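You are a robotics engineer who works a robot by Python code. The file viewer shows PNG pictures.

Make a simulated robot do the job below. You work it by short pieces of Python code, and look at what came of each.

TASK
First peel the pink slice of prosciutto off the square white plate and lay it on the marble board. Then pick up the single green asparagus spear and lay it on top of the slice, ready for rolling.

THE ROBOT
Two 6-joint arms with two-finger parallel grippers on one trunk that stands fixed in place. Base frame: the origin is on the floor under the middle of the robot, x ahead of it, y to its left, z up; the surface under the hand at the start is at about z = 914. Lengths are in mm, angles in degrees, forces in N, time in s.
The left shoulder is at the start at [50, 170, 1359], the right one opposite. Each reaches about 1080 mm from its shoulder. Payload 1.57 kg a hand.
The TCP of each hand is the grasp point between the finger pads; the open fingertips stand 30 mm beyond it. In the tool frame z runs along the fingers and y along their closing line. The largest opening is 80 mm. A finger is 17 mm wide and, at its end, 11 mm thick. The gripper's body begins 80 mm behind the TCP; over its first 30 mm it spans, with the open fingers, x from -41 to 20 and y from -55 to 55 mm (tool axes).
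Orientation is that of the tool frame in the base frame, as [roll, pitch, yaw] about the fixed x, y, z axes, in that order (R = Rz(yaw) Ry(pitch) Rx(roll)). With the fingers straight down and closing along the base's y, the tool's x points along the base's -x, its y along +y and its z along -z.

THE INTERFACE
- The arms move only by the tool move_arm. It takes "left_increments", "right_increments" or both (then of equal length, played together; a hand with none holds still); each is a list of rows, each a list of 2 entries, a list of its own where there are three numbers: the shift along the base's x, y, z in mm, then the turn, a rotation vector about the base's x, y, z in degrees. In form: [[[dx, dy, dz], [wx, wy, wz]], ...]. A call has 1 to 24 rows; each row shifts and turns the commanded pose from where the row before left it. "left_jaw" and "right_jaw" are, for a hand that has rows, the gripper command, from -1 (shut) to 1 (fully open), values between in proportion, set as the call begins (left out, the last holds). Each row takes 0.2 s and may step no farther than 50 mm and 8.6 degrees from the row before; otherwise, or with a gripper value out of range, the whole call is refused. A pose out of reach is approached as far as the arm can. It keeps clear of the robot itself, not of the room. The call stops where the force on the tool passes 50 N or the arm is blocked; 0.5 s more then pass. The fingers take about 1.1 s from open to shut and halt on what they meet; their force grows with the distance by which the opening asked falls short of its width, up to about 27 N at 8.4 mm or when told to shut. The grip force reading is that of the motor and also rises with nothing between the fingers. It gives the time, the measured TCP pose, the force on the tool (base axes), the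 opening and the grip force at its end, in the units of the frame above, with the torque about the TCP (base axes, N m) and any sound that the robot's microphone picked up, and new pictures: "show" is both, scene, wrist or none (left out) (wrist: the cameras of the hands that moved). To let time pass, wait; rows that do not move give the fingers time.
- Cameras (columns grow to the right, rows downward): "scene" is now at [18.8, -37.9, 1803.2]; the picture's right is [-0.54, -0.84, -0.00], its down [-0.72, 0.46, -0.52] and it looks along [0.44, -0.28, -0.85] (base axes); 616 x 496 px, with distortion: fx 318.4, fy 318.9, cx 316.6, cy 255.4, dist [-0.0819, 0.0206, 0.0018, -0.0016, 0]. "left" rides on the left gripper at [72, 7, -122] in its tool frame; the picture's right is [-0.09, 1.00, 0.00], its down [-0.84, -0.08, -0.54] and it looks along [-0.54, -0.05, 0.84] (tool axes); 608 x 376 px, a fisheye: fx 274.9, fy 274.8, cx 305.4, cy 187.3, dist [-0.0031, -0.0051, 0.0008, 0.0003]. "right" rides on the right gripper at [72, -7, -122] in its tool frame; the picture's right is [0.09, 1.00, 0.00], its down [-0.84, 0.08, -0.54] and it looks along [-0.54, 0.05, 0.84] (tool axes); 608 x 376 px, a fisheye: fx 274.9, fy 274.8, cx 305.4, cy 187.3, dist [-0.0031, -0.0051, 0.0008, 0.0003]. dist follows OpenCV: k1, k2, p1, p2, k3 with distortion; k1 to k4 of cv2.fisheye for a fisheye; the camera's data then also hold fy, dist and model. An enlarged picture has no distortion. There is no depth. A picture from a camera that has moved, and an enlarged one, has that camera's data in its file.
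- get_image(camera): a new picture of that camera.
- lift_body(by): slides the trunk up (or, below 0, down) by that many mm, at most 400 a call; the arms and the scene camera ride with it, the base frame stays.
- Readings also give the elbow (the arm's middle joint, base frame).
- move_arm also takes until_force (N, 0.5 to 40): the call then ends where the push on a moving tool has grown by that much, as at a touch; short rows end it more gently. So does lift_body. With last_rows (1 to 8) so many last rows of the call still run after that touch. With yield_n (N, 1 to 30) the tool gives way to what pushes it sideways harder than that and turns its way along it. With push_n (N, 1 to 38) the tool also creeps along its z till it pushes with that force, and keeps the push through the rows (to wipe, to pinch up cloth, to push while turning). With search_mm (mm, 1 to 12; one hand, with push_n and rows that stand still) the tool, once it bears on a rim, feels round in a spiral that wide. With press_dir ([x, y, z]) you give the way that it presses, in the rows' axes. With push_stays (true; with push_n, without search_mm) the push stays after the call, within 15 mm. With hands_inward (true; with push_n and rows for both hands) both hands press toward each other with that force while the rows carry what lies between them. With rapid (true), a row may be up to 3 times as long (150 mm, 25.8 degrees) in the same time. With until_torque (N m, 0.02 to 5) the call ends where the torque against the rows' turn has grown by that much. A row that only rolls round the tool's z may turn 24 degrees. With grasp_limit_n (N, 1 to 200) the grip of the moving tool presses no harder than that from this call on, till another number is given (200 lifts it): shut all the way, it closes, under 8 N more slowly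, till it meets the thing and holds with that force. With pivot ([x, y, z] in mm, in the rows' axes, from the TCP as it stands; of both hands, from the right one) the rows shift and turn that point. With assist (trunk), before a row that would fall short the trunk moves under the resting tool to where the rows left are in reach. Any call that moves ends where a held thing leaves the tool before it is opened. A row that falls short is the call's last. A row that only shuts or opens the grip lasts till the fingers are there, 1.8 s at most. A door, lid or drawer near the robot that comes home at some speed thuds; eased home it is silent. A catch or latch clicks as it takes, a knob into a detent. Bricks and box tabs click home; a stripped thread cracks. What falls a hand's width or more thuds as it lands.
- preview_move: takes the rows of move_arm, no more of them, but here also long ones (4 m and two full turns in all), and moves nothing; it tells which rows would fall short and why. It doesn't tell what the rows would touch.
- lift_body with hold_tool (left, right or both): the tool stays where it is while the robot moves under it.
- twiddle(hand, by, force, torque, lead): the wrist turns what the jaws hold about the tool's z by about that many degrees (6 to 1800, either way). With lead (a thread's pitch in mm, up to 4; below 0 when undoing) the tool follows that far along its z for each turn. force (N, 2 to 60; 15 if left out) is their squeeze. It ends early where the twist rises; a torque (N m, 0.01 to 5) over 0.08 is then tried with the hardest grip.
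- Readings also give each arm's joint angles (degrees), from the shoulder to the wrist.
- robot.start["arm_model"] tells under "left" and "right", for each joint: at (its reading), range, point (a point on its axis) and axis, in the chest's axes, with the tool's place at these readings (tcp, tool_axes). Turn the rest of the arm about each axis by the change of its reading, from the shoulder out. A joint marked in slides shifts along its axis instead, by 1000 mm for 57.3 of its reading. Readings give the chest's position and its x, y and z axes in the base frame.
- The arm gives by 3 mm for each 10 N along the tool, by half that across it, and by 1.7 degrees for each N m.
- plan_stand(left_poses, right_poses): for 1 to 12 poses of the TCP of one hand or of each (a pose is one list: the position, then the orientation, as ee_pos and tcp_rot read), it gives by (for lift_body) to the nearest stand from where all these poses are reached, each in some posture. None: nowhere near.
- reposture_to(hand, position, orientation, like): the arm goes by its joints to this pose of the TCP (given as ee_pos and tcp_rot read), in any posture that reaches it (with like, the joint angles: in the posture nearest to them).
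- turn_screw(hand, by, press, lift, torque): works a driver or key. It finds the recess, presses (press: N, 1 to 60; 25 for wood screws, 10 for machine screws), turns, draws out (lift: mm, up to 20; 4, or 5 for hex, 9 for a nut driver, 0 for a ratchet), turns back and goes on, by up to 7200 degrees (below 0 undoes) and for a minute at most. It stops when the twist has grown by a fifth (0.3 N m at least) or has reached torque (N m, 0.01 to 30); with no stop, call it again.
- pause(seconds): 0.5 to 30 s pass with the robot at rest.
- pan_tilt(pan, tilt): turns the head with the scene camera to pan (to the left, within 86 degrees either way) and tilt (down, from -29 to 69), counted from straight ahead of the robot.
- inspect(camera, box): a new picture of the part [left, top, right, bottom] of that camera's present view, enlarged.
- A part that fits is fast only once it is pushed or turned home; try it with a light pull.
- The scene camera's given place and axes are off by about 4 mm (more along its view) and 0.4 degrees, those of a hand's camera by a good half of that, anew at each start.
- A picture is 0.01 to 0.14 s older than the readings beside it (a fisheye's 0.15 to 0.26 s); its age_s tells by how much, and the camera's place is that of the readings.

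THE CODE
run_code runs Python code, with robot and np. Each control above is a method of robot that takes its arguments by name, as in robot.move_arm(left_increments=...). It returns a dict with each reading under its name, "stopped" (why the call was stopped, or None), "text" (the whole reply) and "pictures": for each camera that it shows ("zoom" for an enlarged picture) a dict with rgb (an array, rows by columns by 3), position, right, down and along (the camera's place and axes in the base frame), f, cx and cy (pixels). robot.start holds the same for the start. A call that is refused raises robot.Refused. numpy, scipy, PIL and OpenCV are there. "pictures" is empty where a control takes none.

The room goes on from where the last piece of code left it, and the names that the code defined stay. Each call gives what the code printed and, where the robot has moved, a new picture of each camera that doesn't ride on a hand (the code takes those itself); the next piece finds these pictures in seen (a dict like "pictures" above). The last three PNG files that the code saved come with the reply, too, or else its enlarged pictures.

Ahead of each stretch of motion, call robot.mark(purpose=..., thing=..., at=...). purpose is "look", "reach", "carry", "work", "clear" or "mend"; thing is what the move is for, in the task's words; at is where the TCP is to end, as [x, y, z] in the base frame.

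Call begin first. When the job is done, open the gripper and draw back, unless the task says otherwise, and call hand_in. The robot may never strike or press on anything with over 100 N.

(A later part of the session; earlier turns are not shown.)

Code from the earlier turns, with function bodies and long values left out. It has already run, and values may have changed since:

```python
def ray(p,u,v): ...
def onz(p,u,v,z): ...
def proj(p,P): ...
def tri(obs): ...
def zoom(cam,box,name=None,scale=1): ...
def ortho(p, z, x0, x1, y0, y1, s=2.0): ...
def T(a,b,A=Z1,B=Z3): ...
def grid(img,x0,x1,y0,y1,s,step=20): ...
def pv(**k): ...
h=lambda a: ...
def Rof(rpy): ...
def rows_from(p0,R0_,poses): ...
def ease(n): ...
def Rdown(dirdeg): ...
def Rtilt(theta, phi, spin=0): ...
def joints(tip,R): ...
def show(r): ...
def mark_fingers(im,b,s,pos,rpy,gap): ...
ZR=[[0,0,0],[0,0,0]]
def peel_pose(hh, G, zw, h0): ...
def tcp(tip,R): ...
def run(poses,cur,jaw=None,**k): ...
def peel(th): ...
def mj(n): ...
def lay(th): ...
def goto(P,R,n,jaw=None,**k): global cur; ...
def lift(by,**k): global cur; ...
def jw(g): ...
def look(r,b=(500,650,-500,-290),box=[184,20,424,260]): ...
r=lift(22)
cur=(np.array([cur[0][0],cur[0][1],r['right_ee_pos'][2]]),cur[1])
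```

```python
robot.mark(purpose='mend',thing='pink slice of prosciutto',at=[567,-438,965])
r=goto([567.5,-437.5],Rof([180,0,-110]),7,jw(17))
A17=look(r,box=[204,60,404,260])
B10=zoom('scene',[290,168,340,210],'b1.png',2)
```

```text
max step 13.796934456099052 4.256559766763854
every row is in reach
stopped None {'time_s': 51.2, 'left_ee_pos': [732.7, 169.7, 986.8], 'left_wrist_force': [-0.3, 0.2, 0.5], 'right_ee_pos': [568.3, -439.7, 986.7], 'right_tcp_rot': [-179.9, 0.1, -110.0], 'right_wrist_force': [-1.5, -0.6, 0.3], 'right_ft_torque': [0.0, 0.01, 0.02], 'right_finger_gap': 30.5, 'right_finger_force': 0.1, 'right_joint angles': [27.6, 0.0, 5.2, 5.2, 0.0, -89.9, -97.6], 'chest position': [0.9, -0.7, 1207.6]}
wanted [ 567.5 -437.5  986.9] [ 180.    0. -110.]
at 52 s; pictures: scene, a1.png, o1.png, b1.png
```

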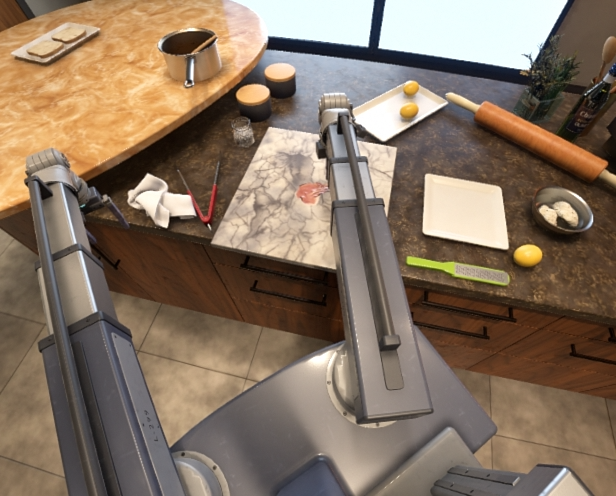

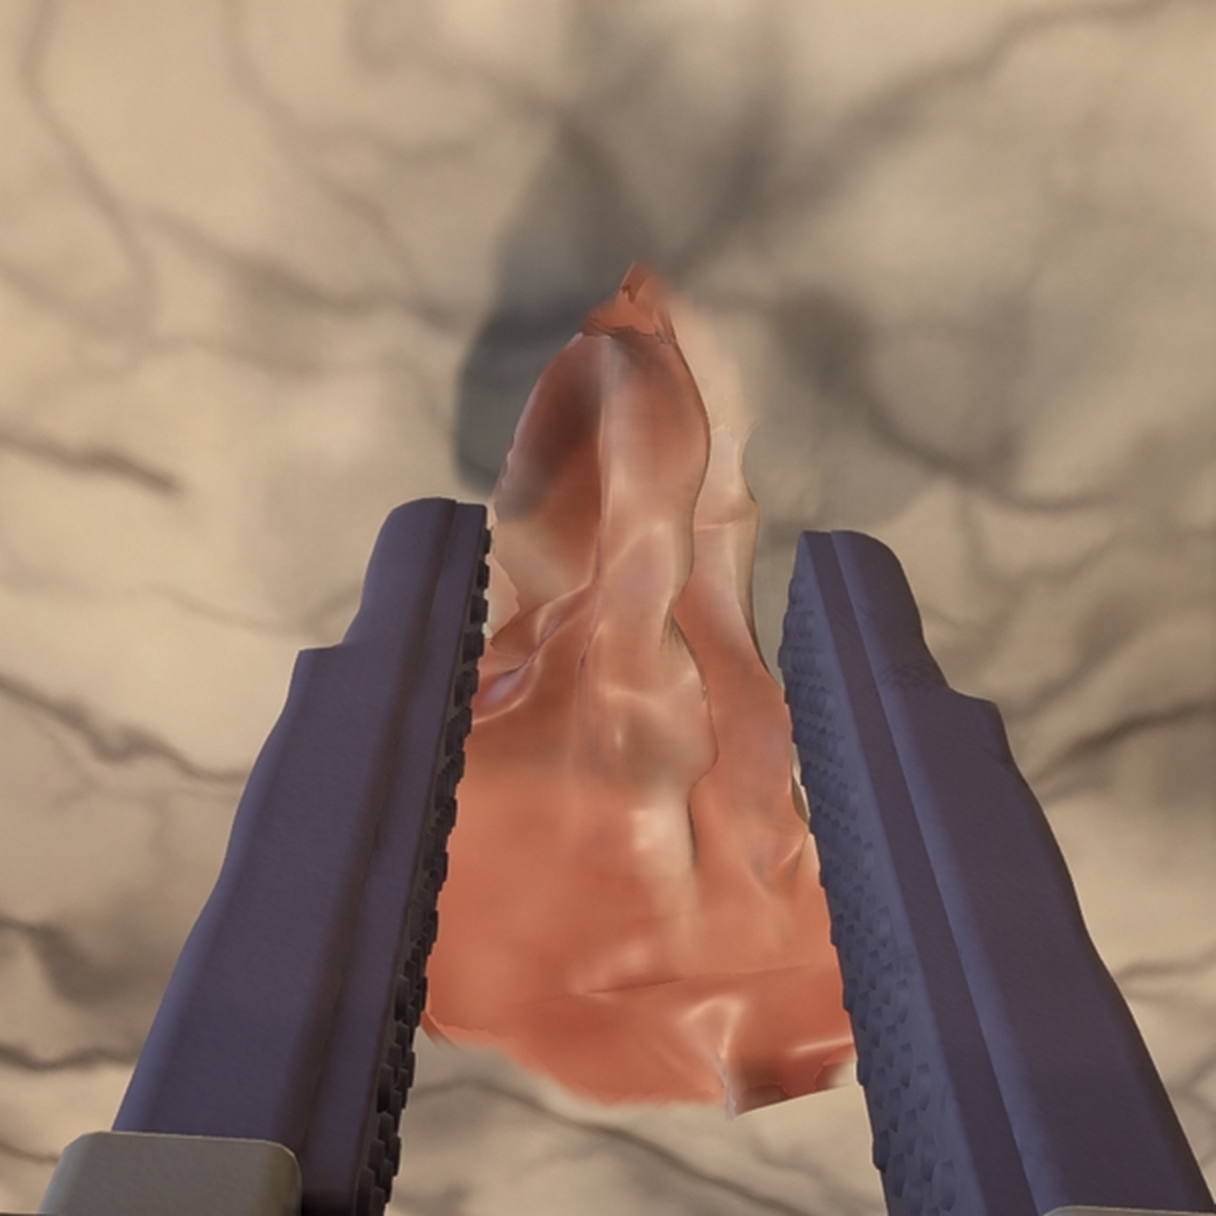

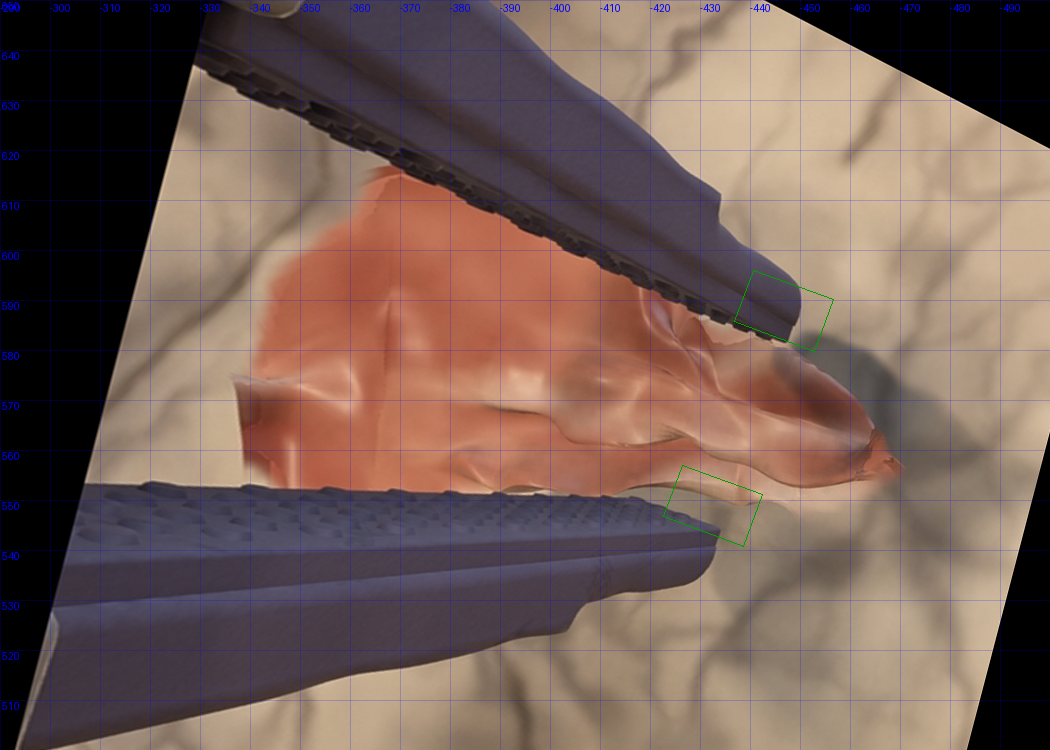

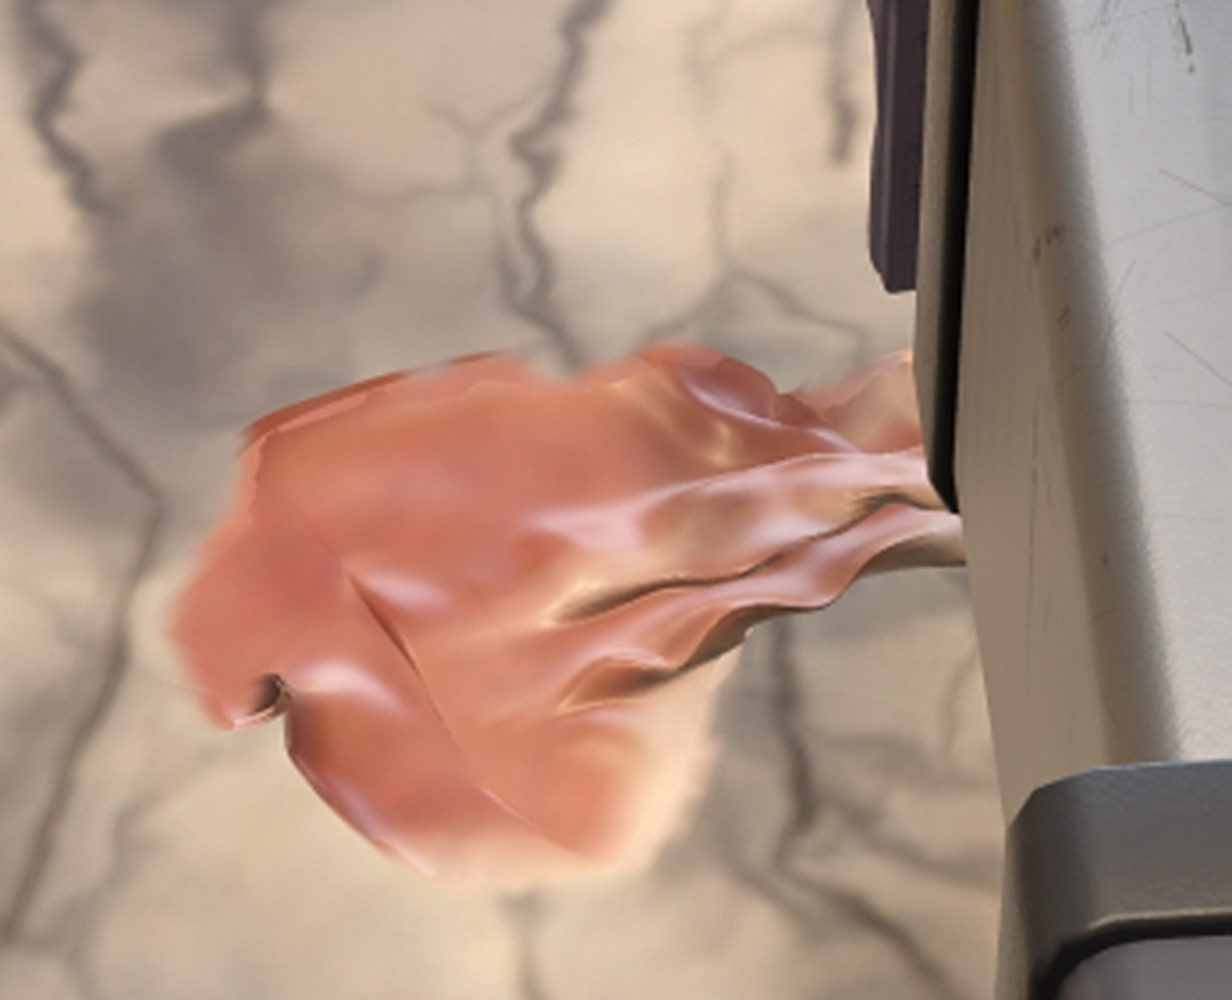

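```python
r=robot.pause(seconds=0.5);show(r)
A17=look(r,box=[204,60,404,260])
```

```text
stopped None {'time_s': 52.3, 'left_ee_pos': [732.7, 169.8, 986.7], 'left_wrist_force': [-1.0, 0.6, -0.3], 'right_ee_pos': [568.7, -439.6, 986.7], 'right_tcp_rot': [179.8, -0.1, -109.8], 'right_wrist_force': [0.9, 0.6, 0.1], 'right_mean force': [-0.03, -0.1, 0.19], 'right_ft_torque': [0.02, 0.0, -0.03], 'right_finger_gap': 18.6, 'right_finger_force': 0.1, 'right_joint angles': [27.6, 0.0, 5.2, 5.2, -0.1, -90.1, -97.6], 'chest position': [1.0, -0.7, 1207.6]}
at 52 s; pictures: scene, a1.png, o1.png
```

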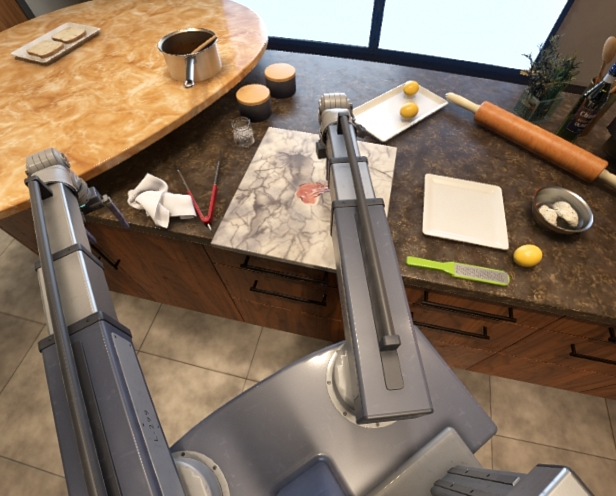

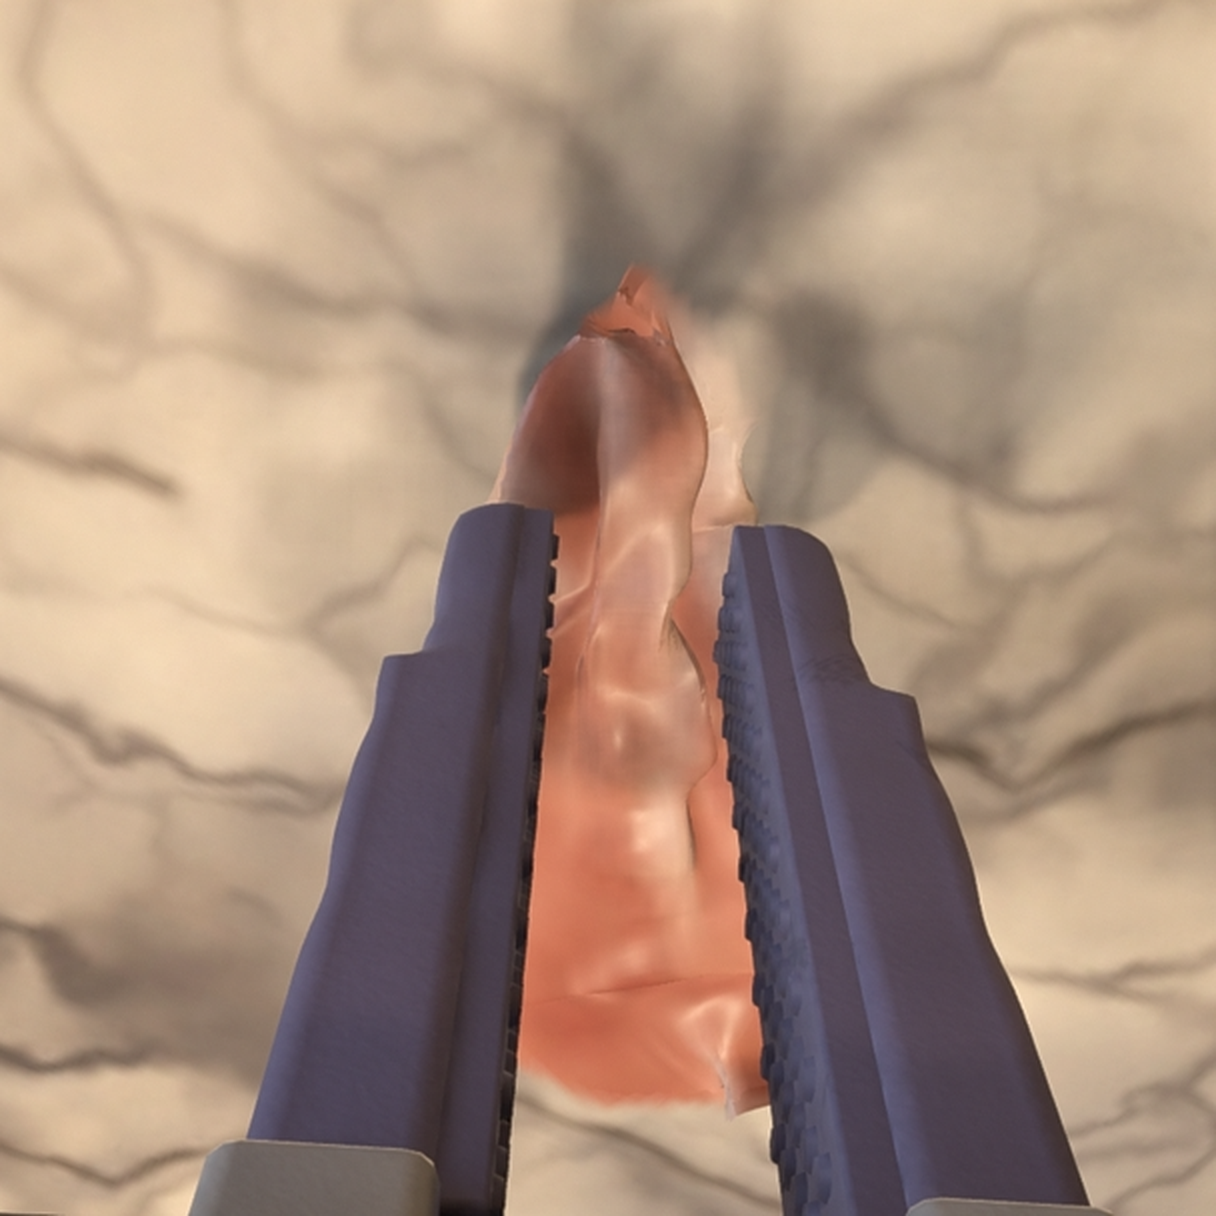

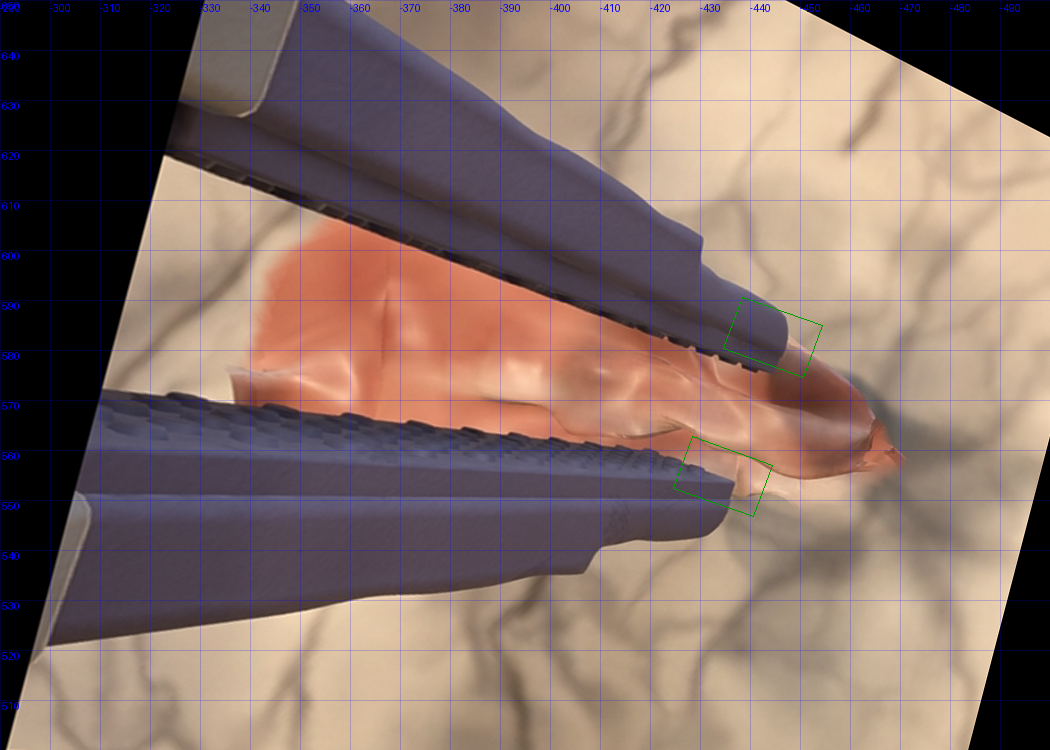

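```python
r=lift(-22.5,until_force=2.0)
A18=zoom('right',[204,60,404,260],'a0.png',2)
if r['right_wrist_force'][2]>2:
    r=robot.move_arm(right_increments=[ZR]*2,right_jaw=jw(38));show(r)
A19=look(r,box=[204,60,404,260])
```

```text
stopped the force on the tool changed by as much as was asked; the commanded pose is now the measured one {'time_s': 54.5, 'left_ee_pos': [733.1, 170.3, 966.2], 'left_wrist_force': [-0.4, -0.1, 0.0], 'right_ee_pos': [567.7, -439.8, 966.0], 'right_tcp_rot': [179.9, -0.1, -109.8], 'right_wrist_force': [0.2, 0.1, 2.3], 'right_ft_torque': [0.0, -0.02, 0.03], 'right_finger_gap': 16.5, 'right_finger_force': 0.1, 'right_joint angles': [27.6, 0.0, 5.3, 5.3, 0.0, -90.1, -97.7], 'chest position': [0.9, -0.6, 1185.6]}
stopped None {'time_s': 55.5, 'left_ee_pos': [733.0, 170.3, 966.2], 'left_wrist_force': [0.9, 1.1, 0.4], 'right_ee_pos': [567.5, -439.8, 966.0], 'right_tcp_rot': [179.9, -0.1, -109.8], 'right_wrist_force': [-0.3, -0.6, 3.5], 'right_mean force': [-0.22, 0.0, 2.59], 'right_ft_torque': [-0.01, -0.04, -0.02], 'right_finger_gap': 37.6, 'right_finger_force': 0.0, 'right_joint angles': [27.6, 0.0, 5.3, 5.3, 0.0, -90.1, -97.7], 'chest position': [0.9, -0.6, 1185.6]}
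at 56 s; pictures: scene, a0.png, a1.png, o1.png
```

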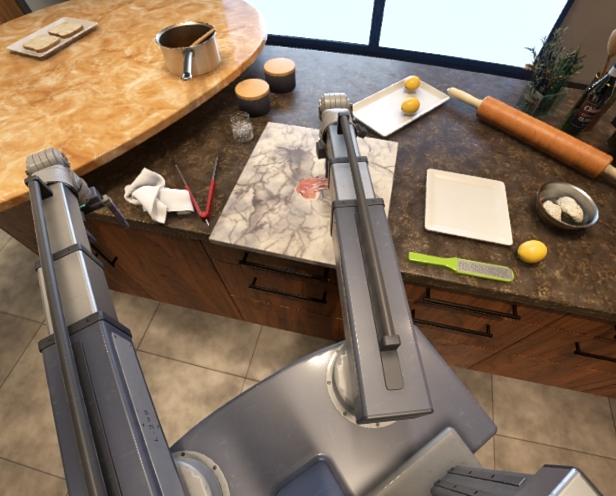

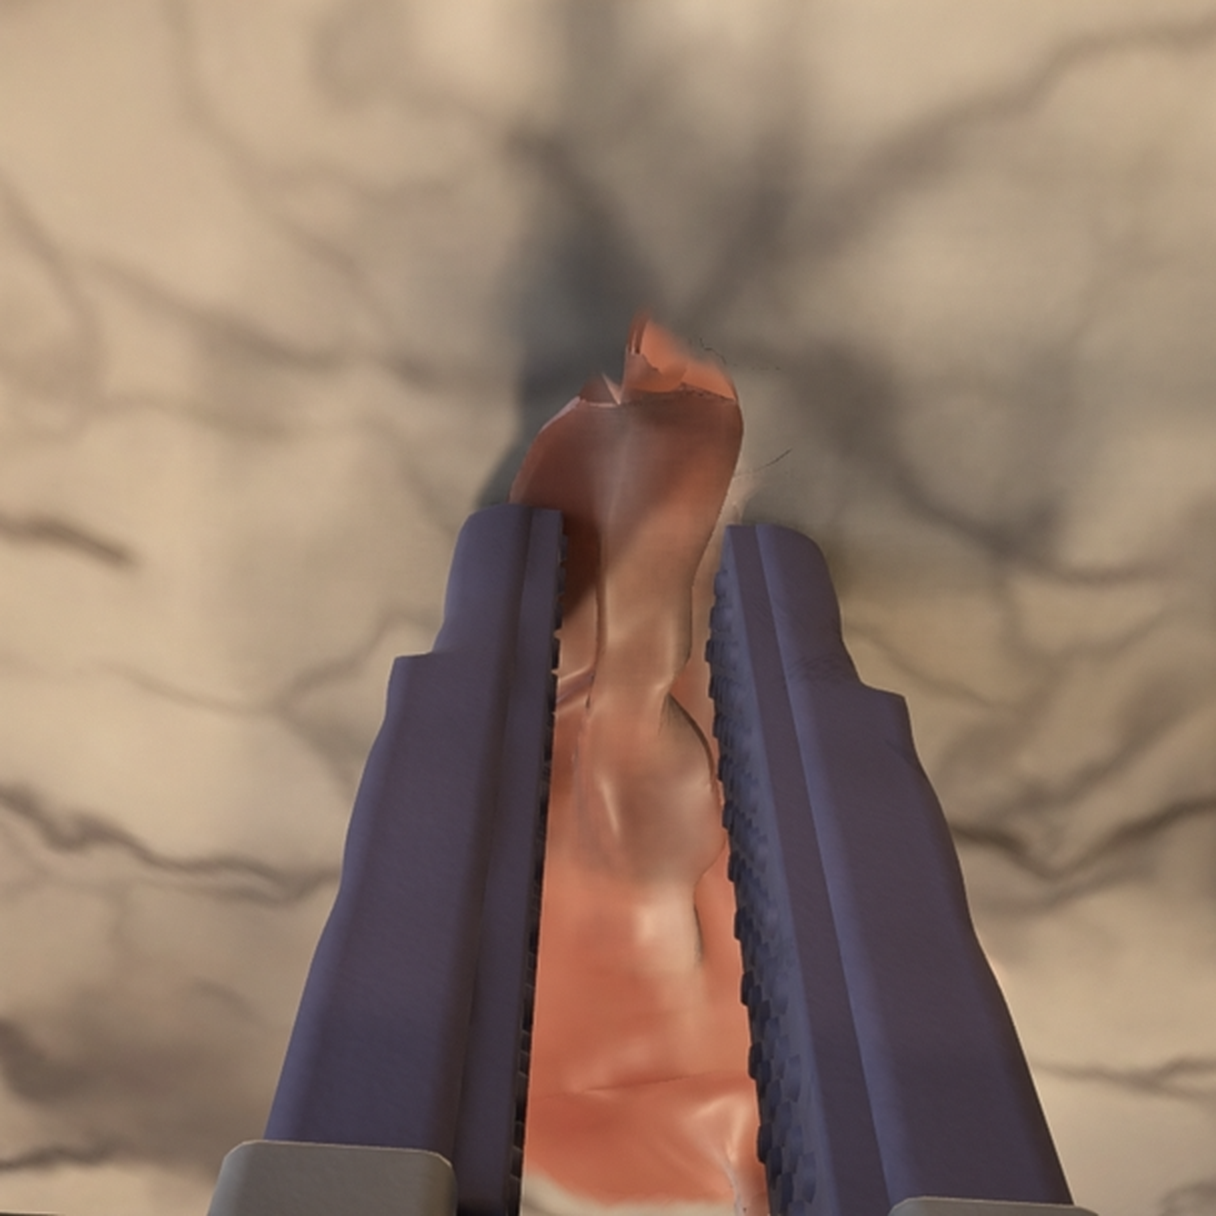

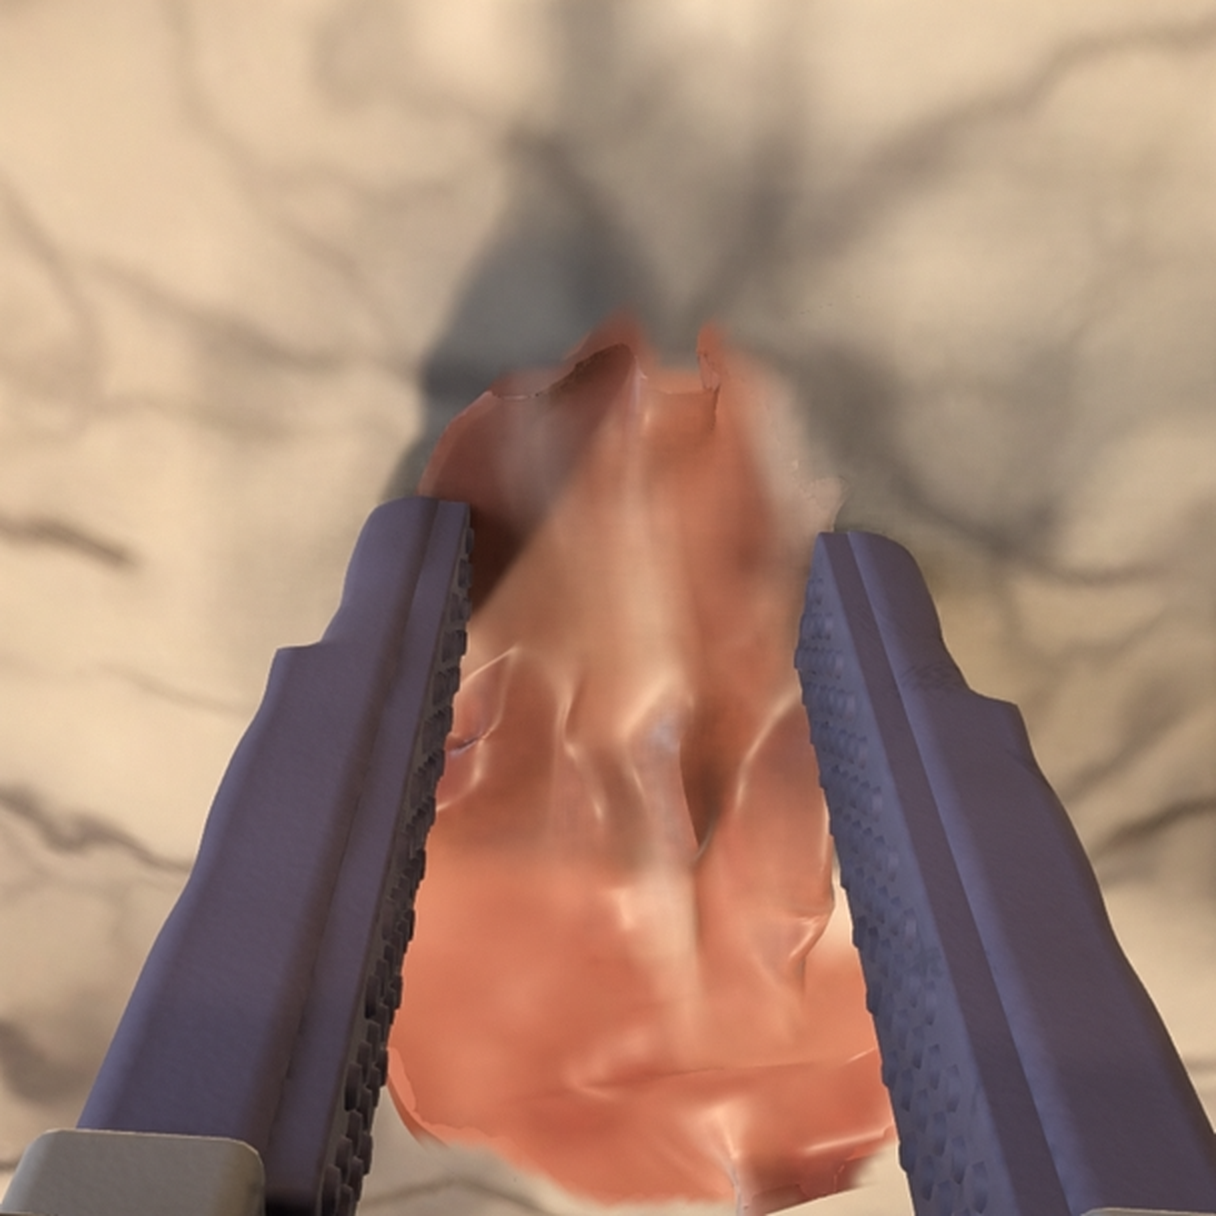

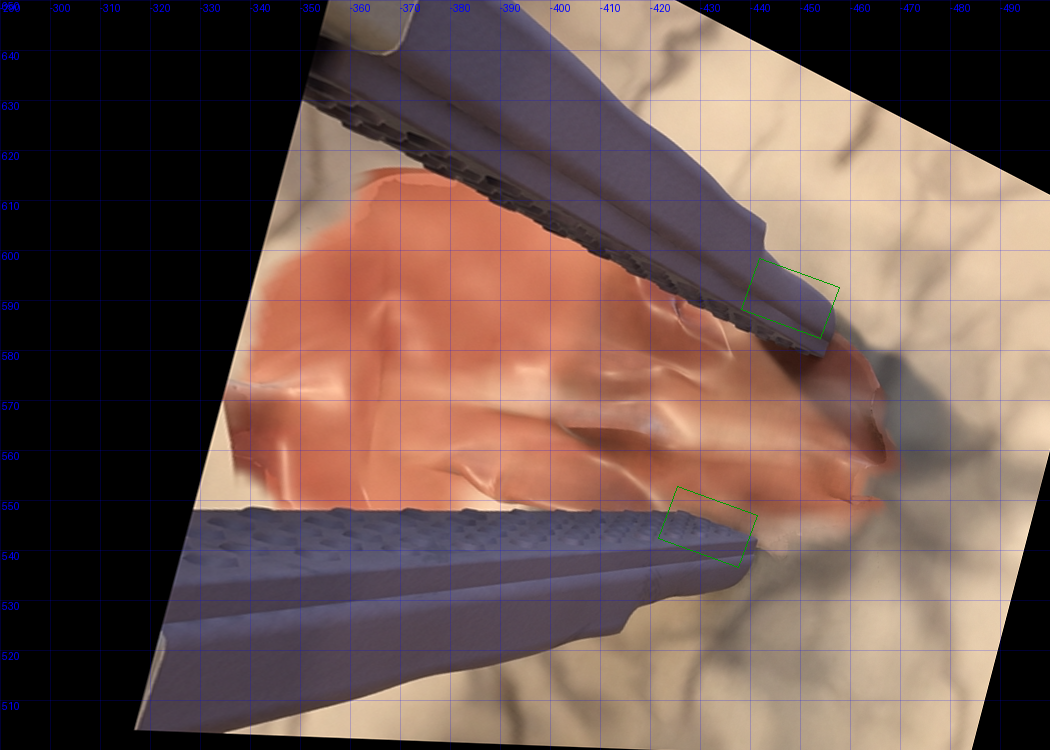

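```python
robot.mark(purpose='mend',thing='pink slice of prosciutto',at=[577,-414,965])
r=lift(22)
cur=(np.array([cur[0][0],cur[0][1],r['right_ee_pos'][2]]),cur[1])
r=goto([577,-414],Rof([180,0,172]),14,jw(48))
A20=look(r,box=[174,30,434,270])
B10=zoom('scene',[290,168,340,210],'b1.png',2)
```

```text
stopped None {'time_s': 56.5, 'left_ee_pos': [732.9, 169.1, 987.0], 'left_wrist_force': [-0.6, 0.2, -0.2], 'right_ee_pos': [567.2, -440.4, 987.7], 'right_tcp_rot': [179.8, -0.1, -109.8], 'right_wrist_force': [-0.2, -0.2, -0.3], 'right_ft_torque': [0.03, 0.03, -0.02], 'right_finger_gap': 37.3, 'right_finger_force': 0.0, 'right_joint angles': [27.6, 0.0, 5.3, 5.3, 0.0, -90.1, -97.7], 'chest position': [0.4, -1.1, 1208.6]}
max step 2.697337625252098 8.300291545189506
every row is in reach
stopped None {'time_s': 59.8, 'left_ee_pos': [732.8, 169.1, 987.0], 'left_wrist_force': [0.0, -0.7, 0.0], 'right_ee_pos': [576.7, -415.6, 987.8], 'right_tcp_rot': [179.8, -0.1, 172.1], 'right_wrist_force': [-0.5, -0.2, 0.0], 'right_ft_torque': [0.0, 0.01, -0.02], 'right_finger_gap': 47.6, 'right_finger_force': 0.1, 'right_joint angles': [25.1, 0.0, 5.2, 5.2, 0.1, -90.1, -17.2], 'chest position': [0.2, -1.0, 1208.6]}
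wanted [ 577.  -414.   987.7] [180.   0. 172.]
at 60 s; pictures: scene, a1.png, o1.png, b1.png
```

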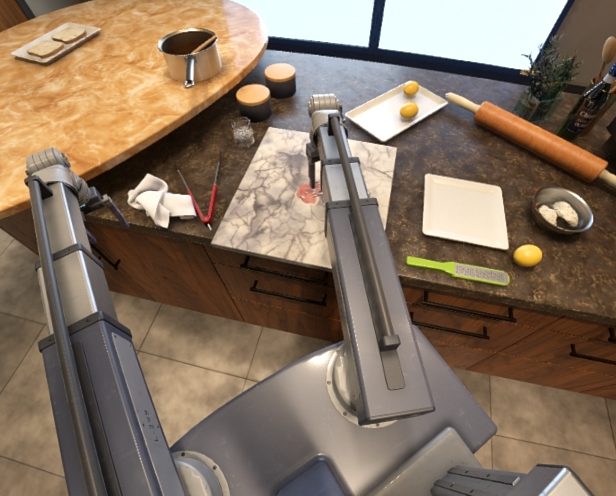

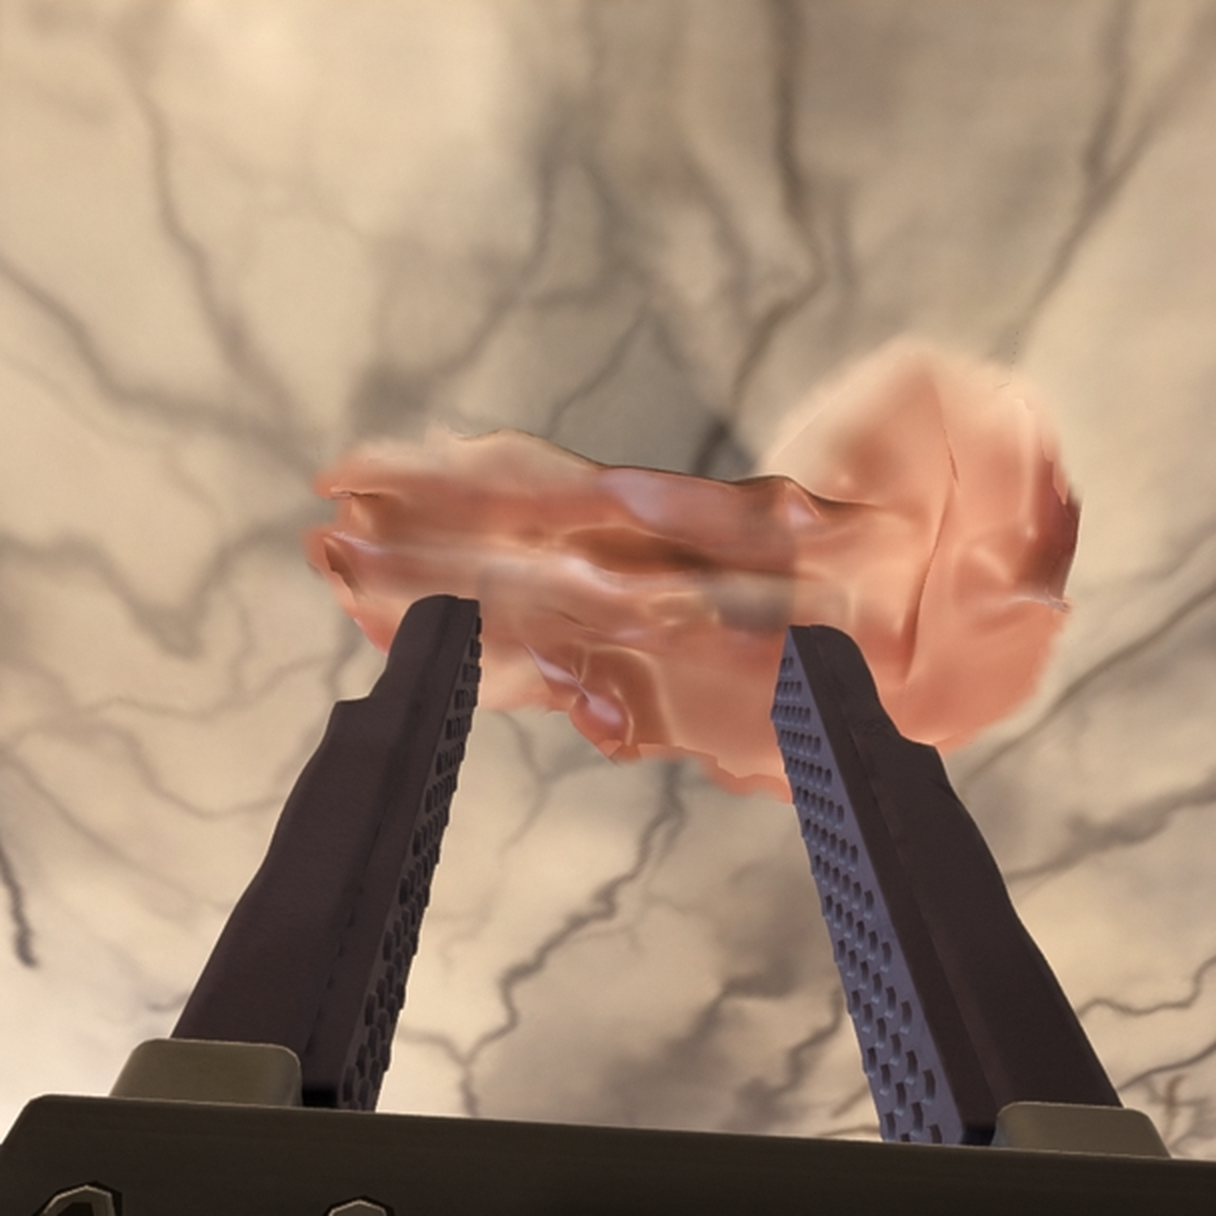

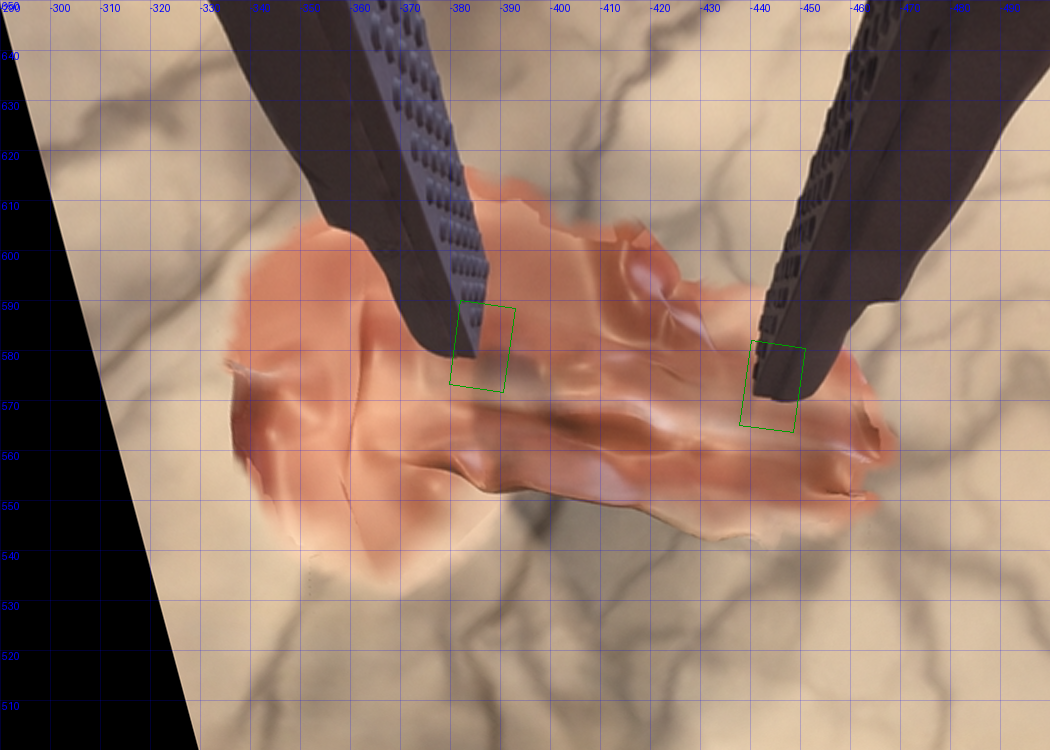

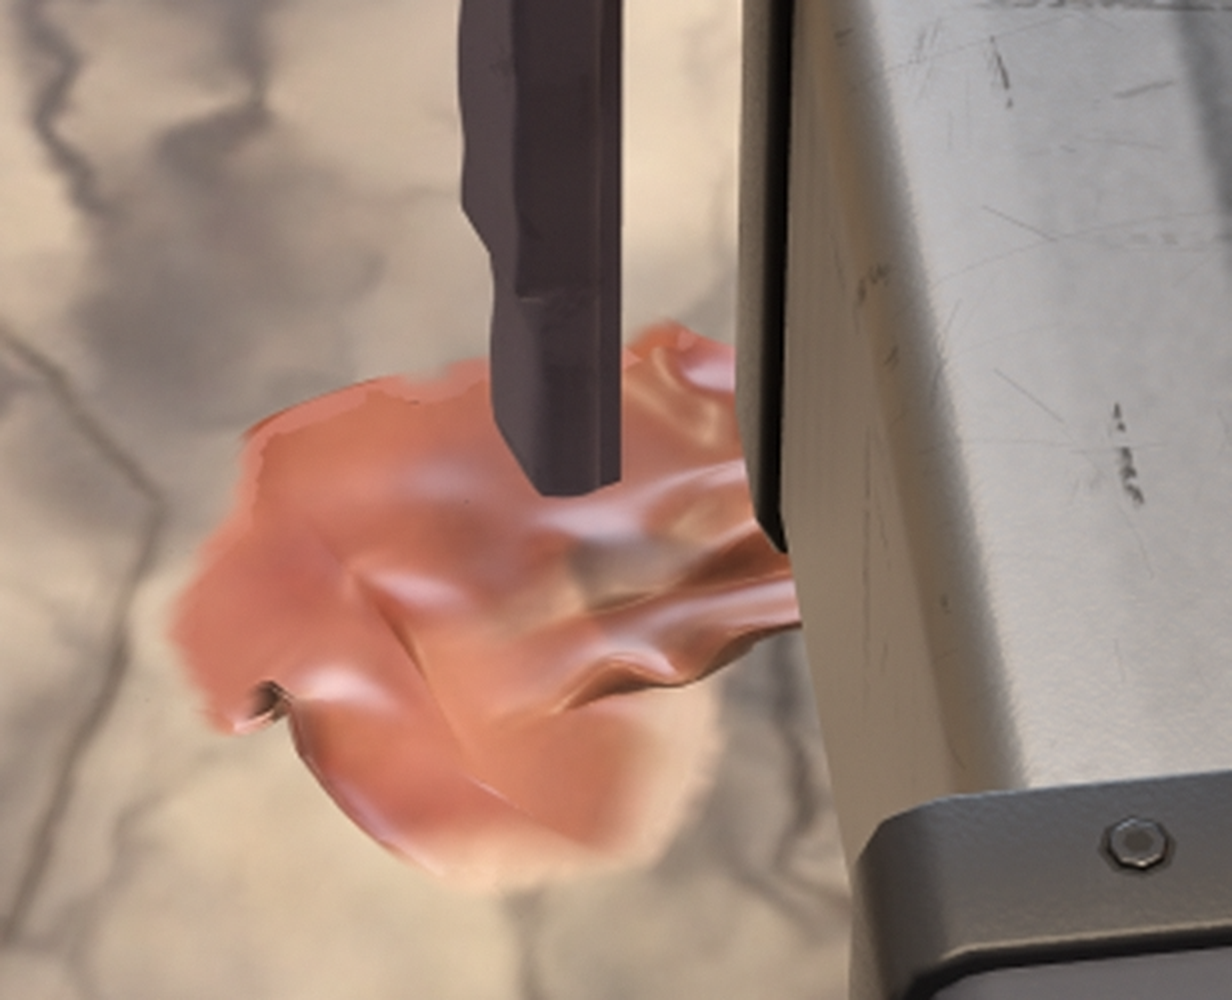

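```python
r=lift(-23,until_force=2.0)
if r['right_wrist_force'][2]>1.5:
    r=robot.move_arm(right_increments=[ZR]*2,right_jaw=jw(64));show(r)
A21=look(r,box=[174,30,434,270])
```

```text
stopped the force on the tool changed by as much as was asked; the commanded pose is now the measured one {'time_s': 62.0, 'left_ee_pos': [733.5, 170.7, 965.2], 'left_wrist_force': [0.1, 0.7, -0.4], 'right_ee_pos': [575.3, -417.3, 966.4], 'right_tcp_rot': [180.0, -0.1, 172.2], 'right_wrist_force': [-0.1, -0.4, 3.8], 'right_ft_torque': [-0.08, -0.02, 0.04], 'right_finger_gap': 47.6, 'right_finger_force': 0.1, 'right_joint angles': [25.1, 0.0, 5.2, 5.2, 0.0, -90.1, -17.2], 'chest position': [1.0, -0.2, 1186.1]}
stopped None {'time_s': 63.0, 'left_ee_pos': [733.5, 170.8, 965.2], 'left_wrist_force': [1.2, 0.0, 0.3], 'right_ee_pos': [575.7, -417.4, 966.4], 'right_tcp_rot': [-179.9, -0.1, 172.2], 'right_wrist_force': [0.5, 0.6, 3.4], 'right_mean force': [0.01, 0.26, 3.66], 'right_ft_torque': [-0.08, 0.01, -0.01], 'right_finger_gap': 63.3, 'right_finger_force': 0.1, 'right_joint angles': [25.0, 0.0, 5.2, 5.2, -0.1, -90.0, -17.2], 'chest position': [1.0, -0.2, 1186.0]}
at 63 s; pictures: scene, a1.png, o1.png
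```

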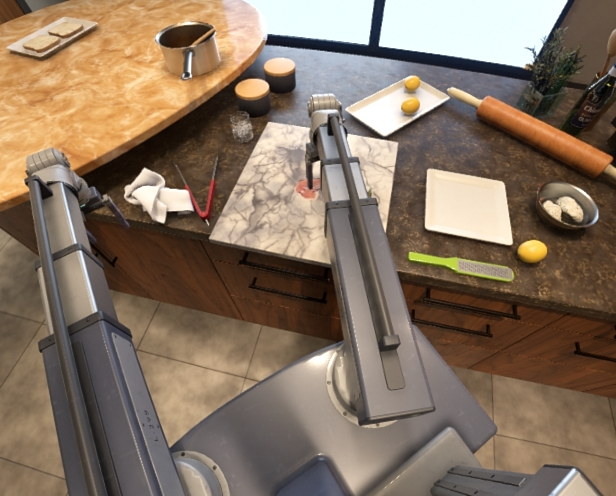

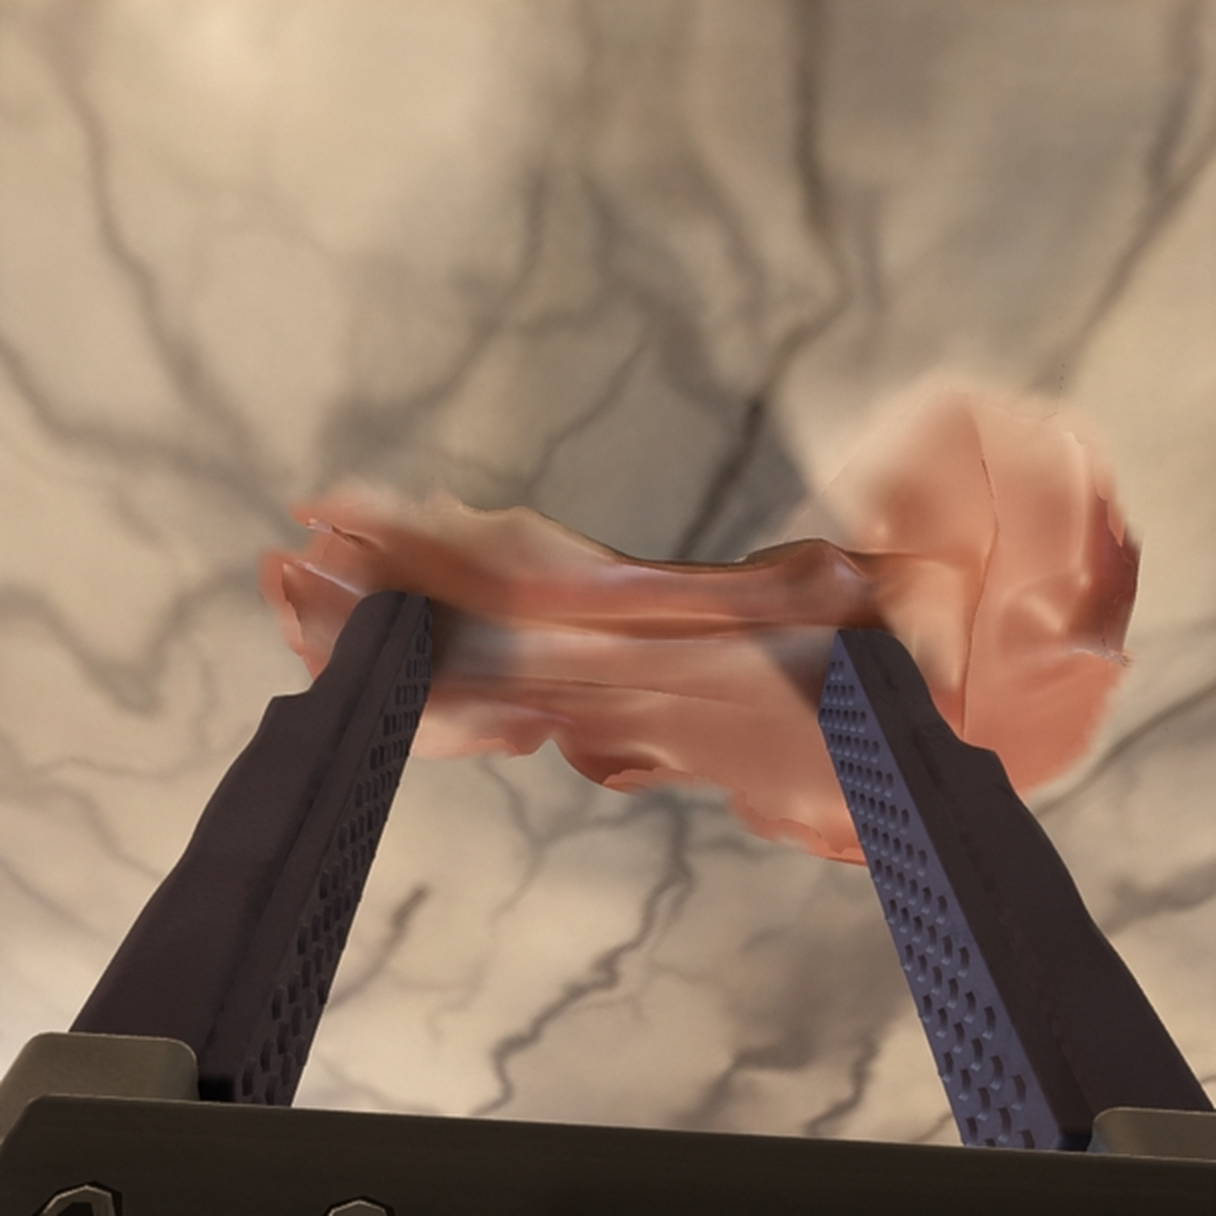

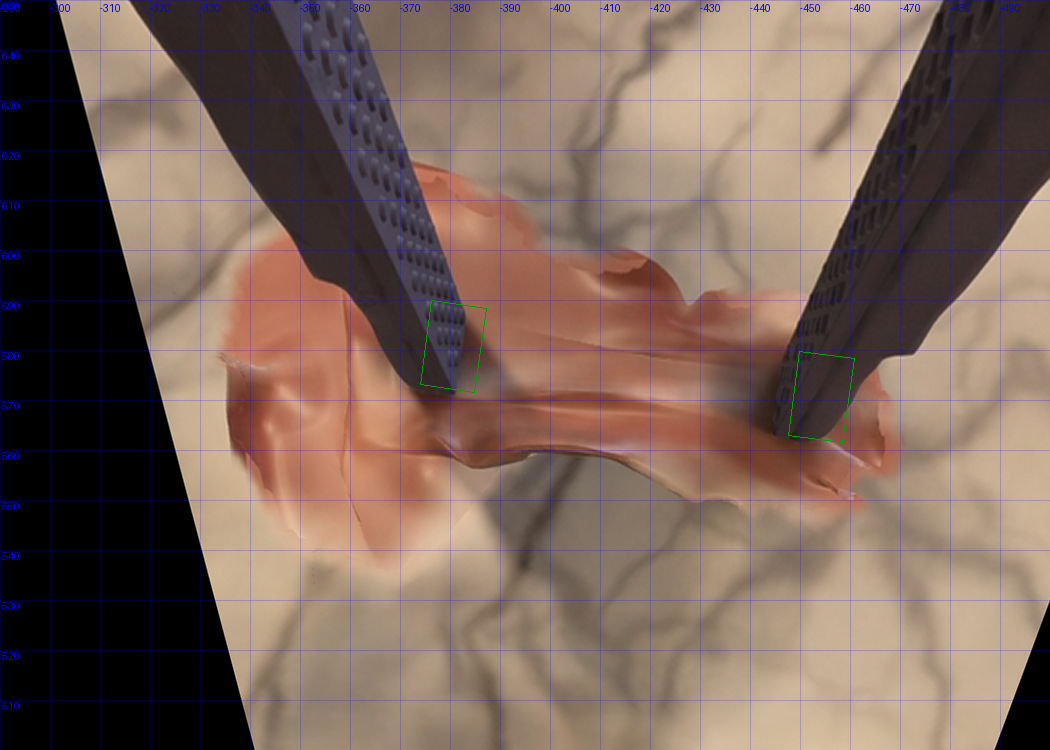

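```python
r=lift(24)
cur=(np.array([r['right_ee_pos'][0],r['right_ee_pos'][1],r['right_ee_pos'][2]]),cur[1])
A22=look(r,box=[214,60,424,230])
B10=zoom('scene',[290,168,340,210],'b1.png',2)
```

```text
stopped None {'time_s': 63.8, 'left_ee_pos': [732.7, 170.2, 990.9], 'left_wrist_force': [0.6, 0.3, 0.9], 'right_ee_pos': [576.5, -416.0, 989.6], 'right_tcp_rot': [180.0, -0.1, 172.2], 'right_wrist_force': [1.1, 0.3, -0.1], 'right_ft_torque': [0.01, 0.06, 0.02], 'right_finger_gap': 63.7, 'right_finger_force': 0.0, 'right_joint angles': [25.1, 0.0, 5.2, 5.2, 0.0, -90.1, -17.2], 'chest position': [1.0, -0.7, 1211.9]}
at 64 s; pictures: scene, a1.png, o1.png, b1.png
```

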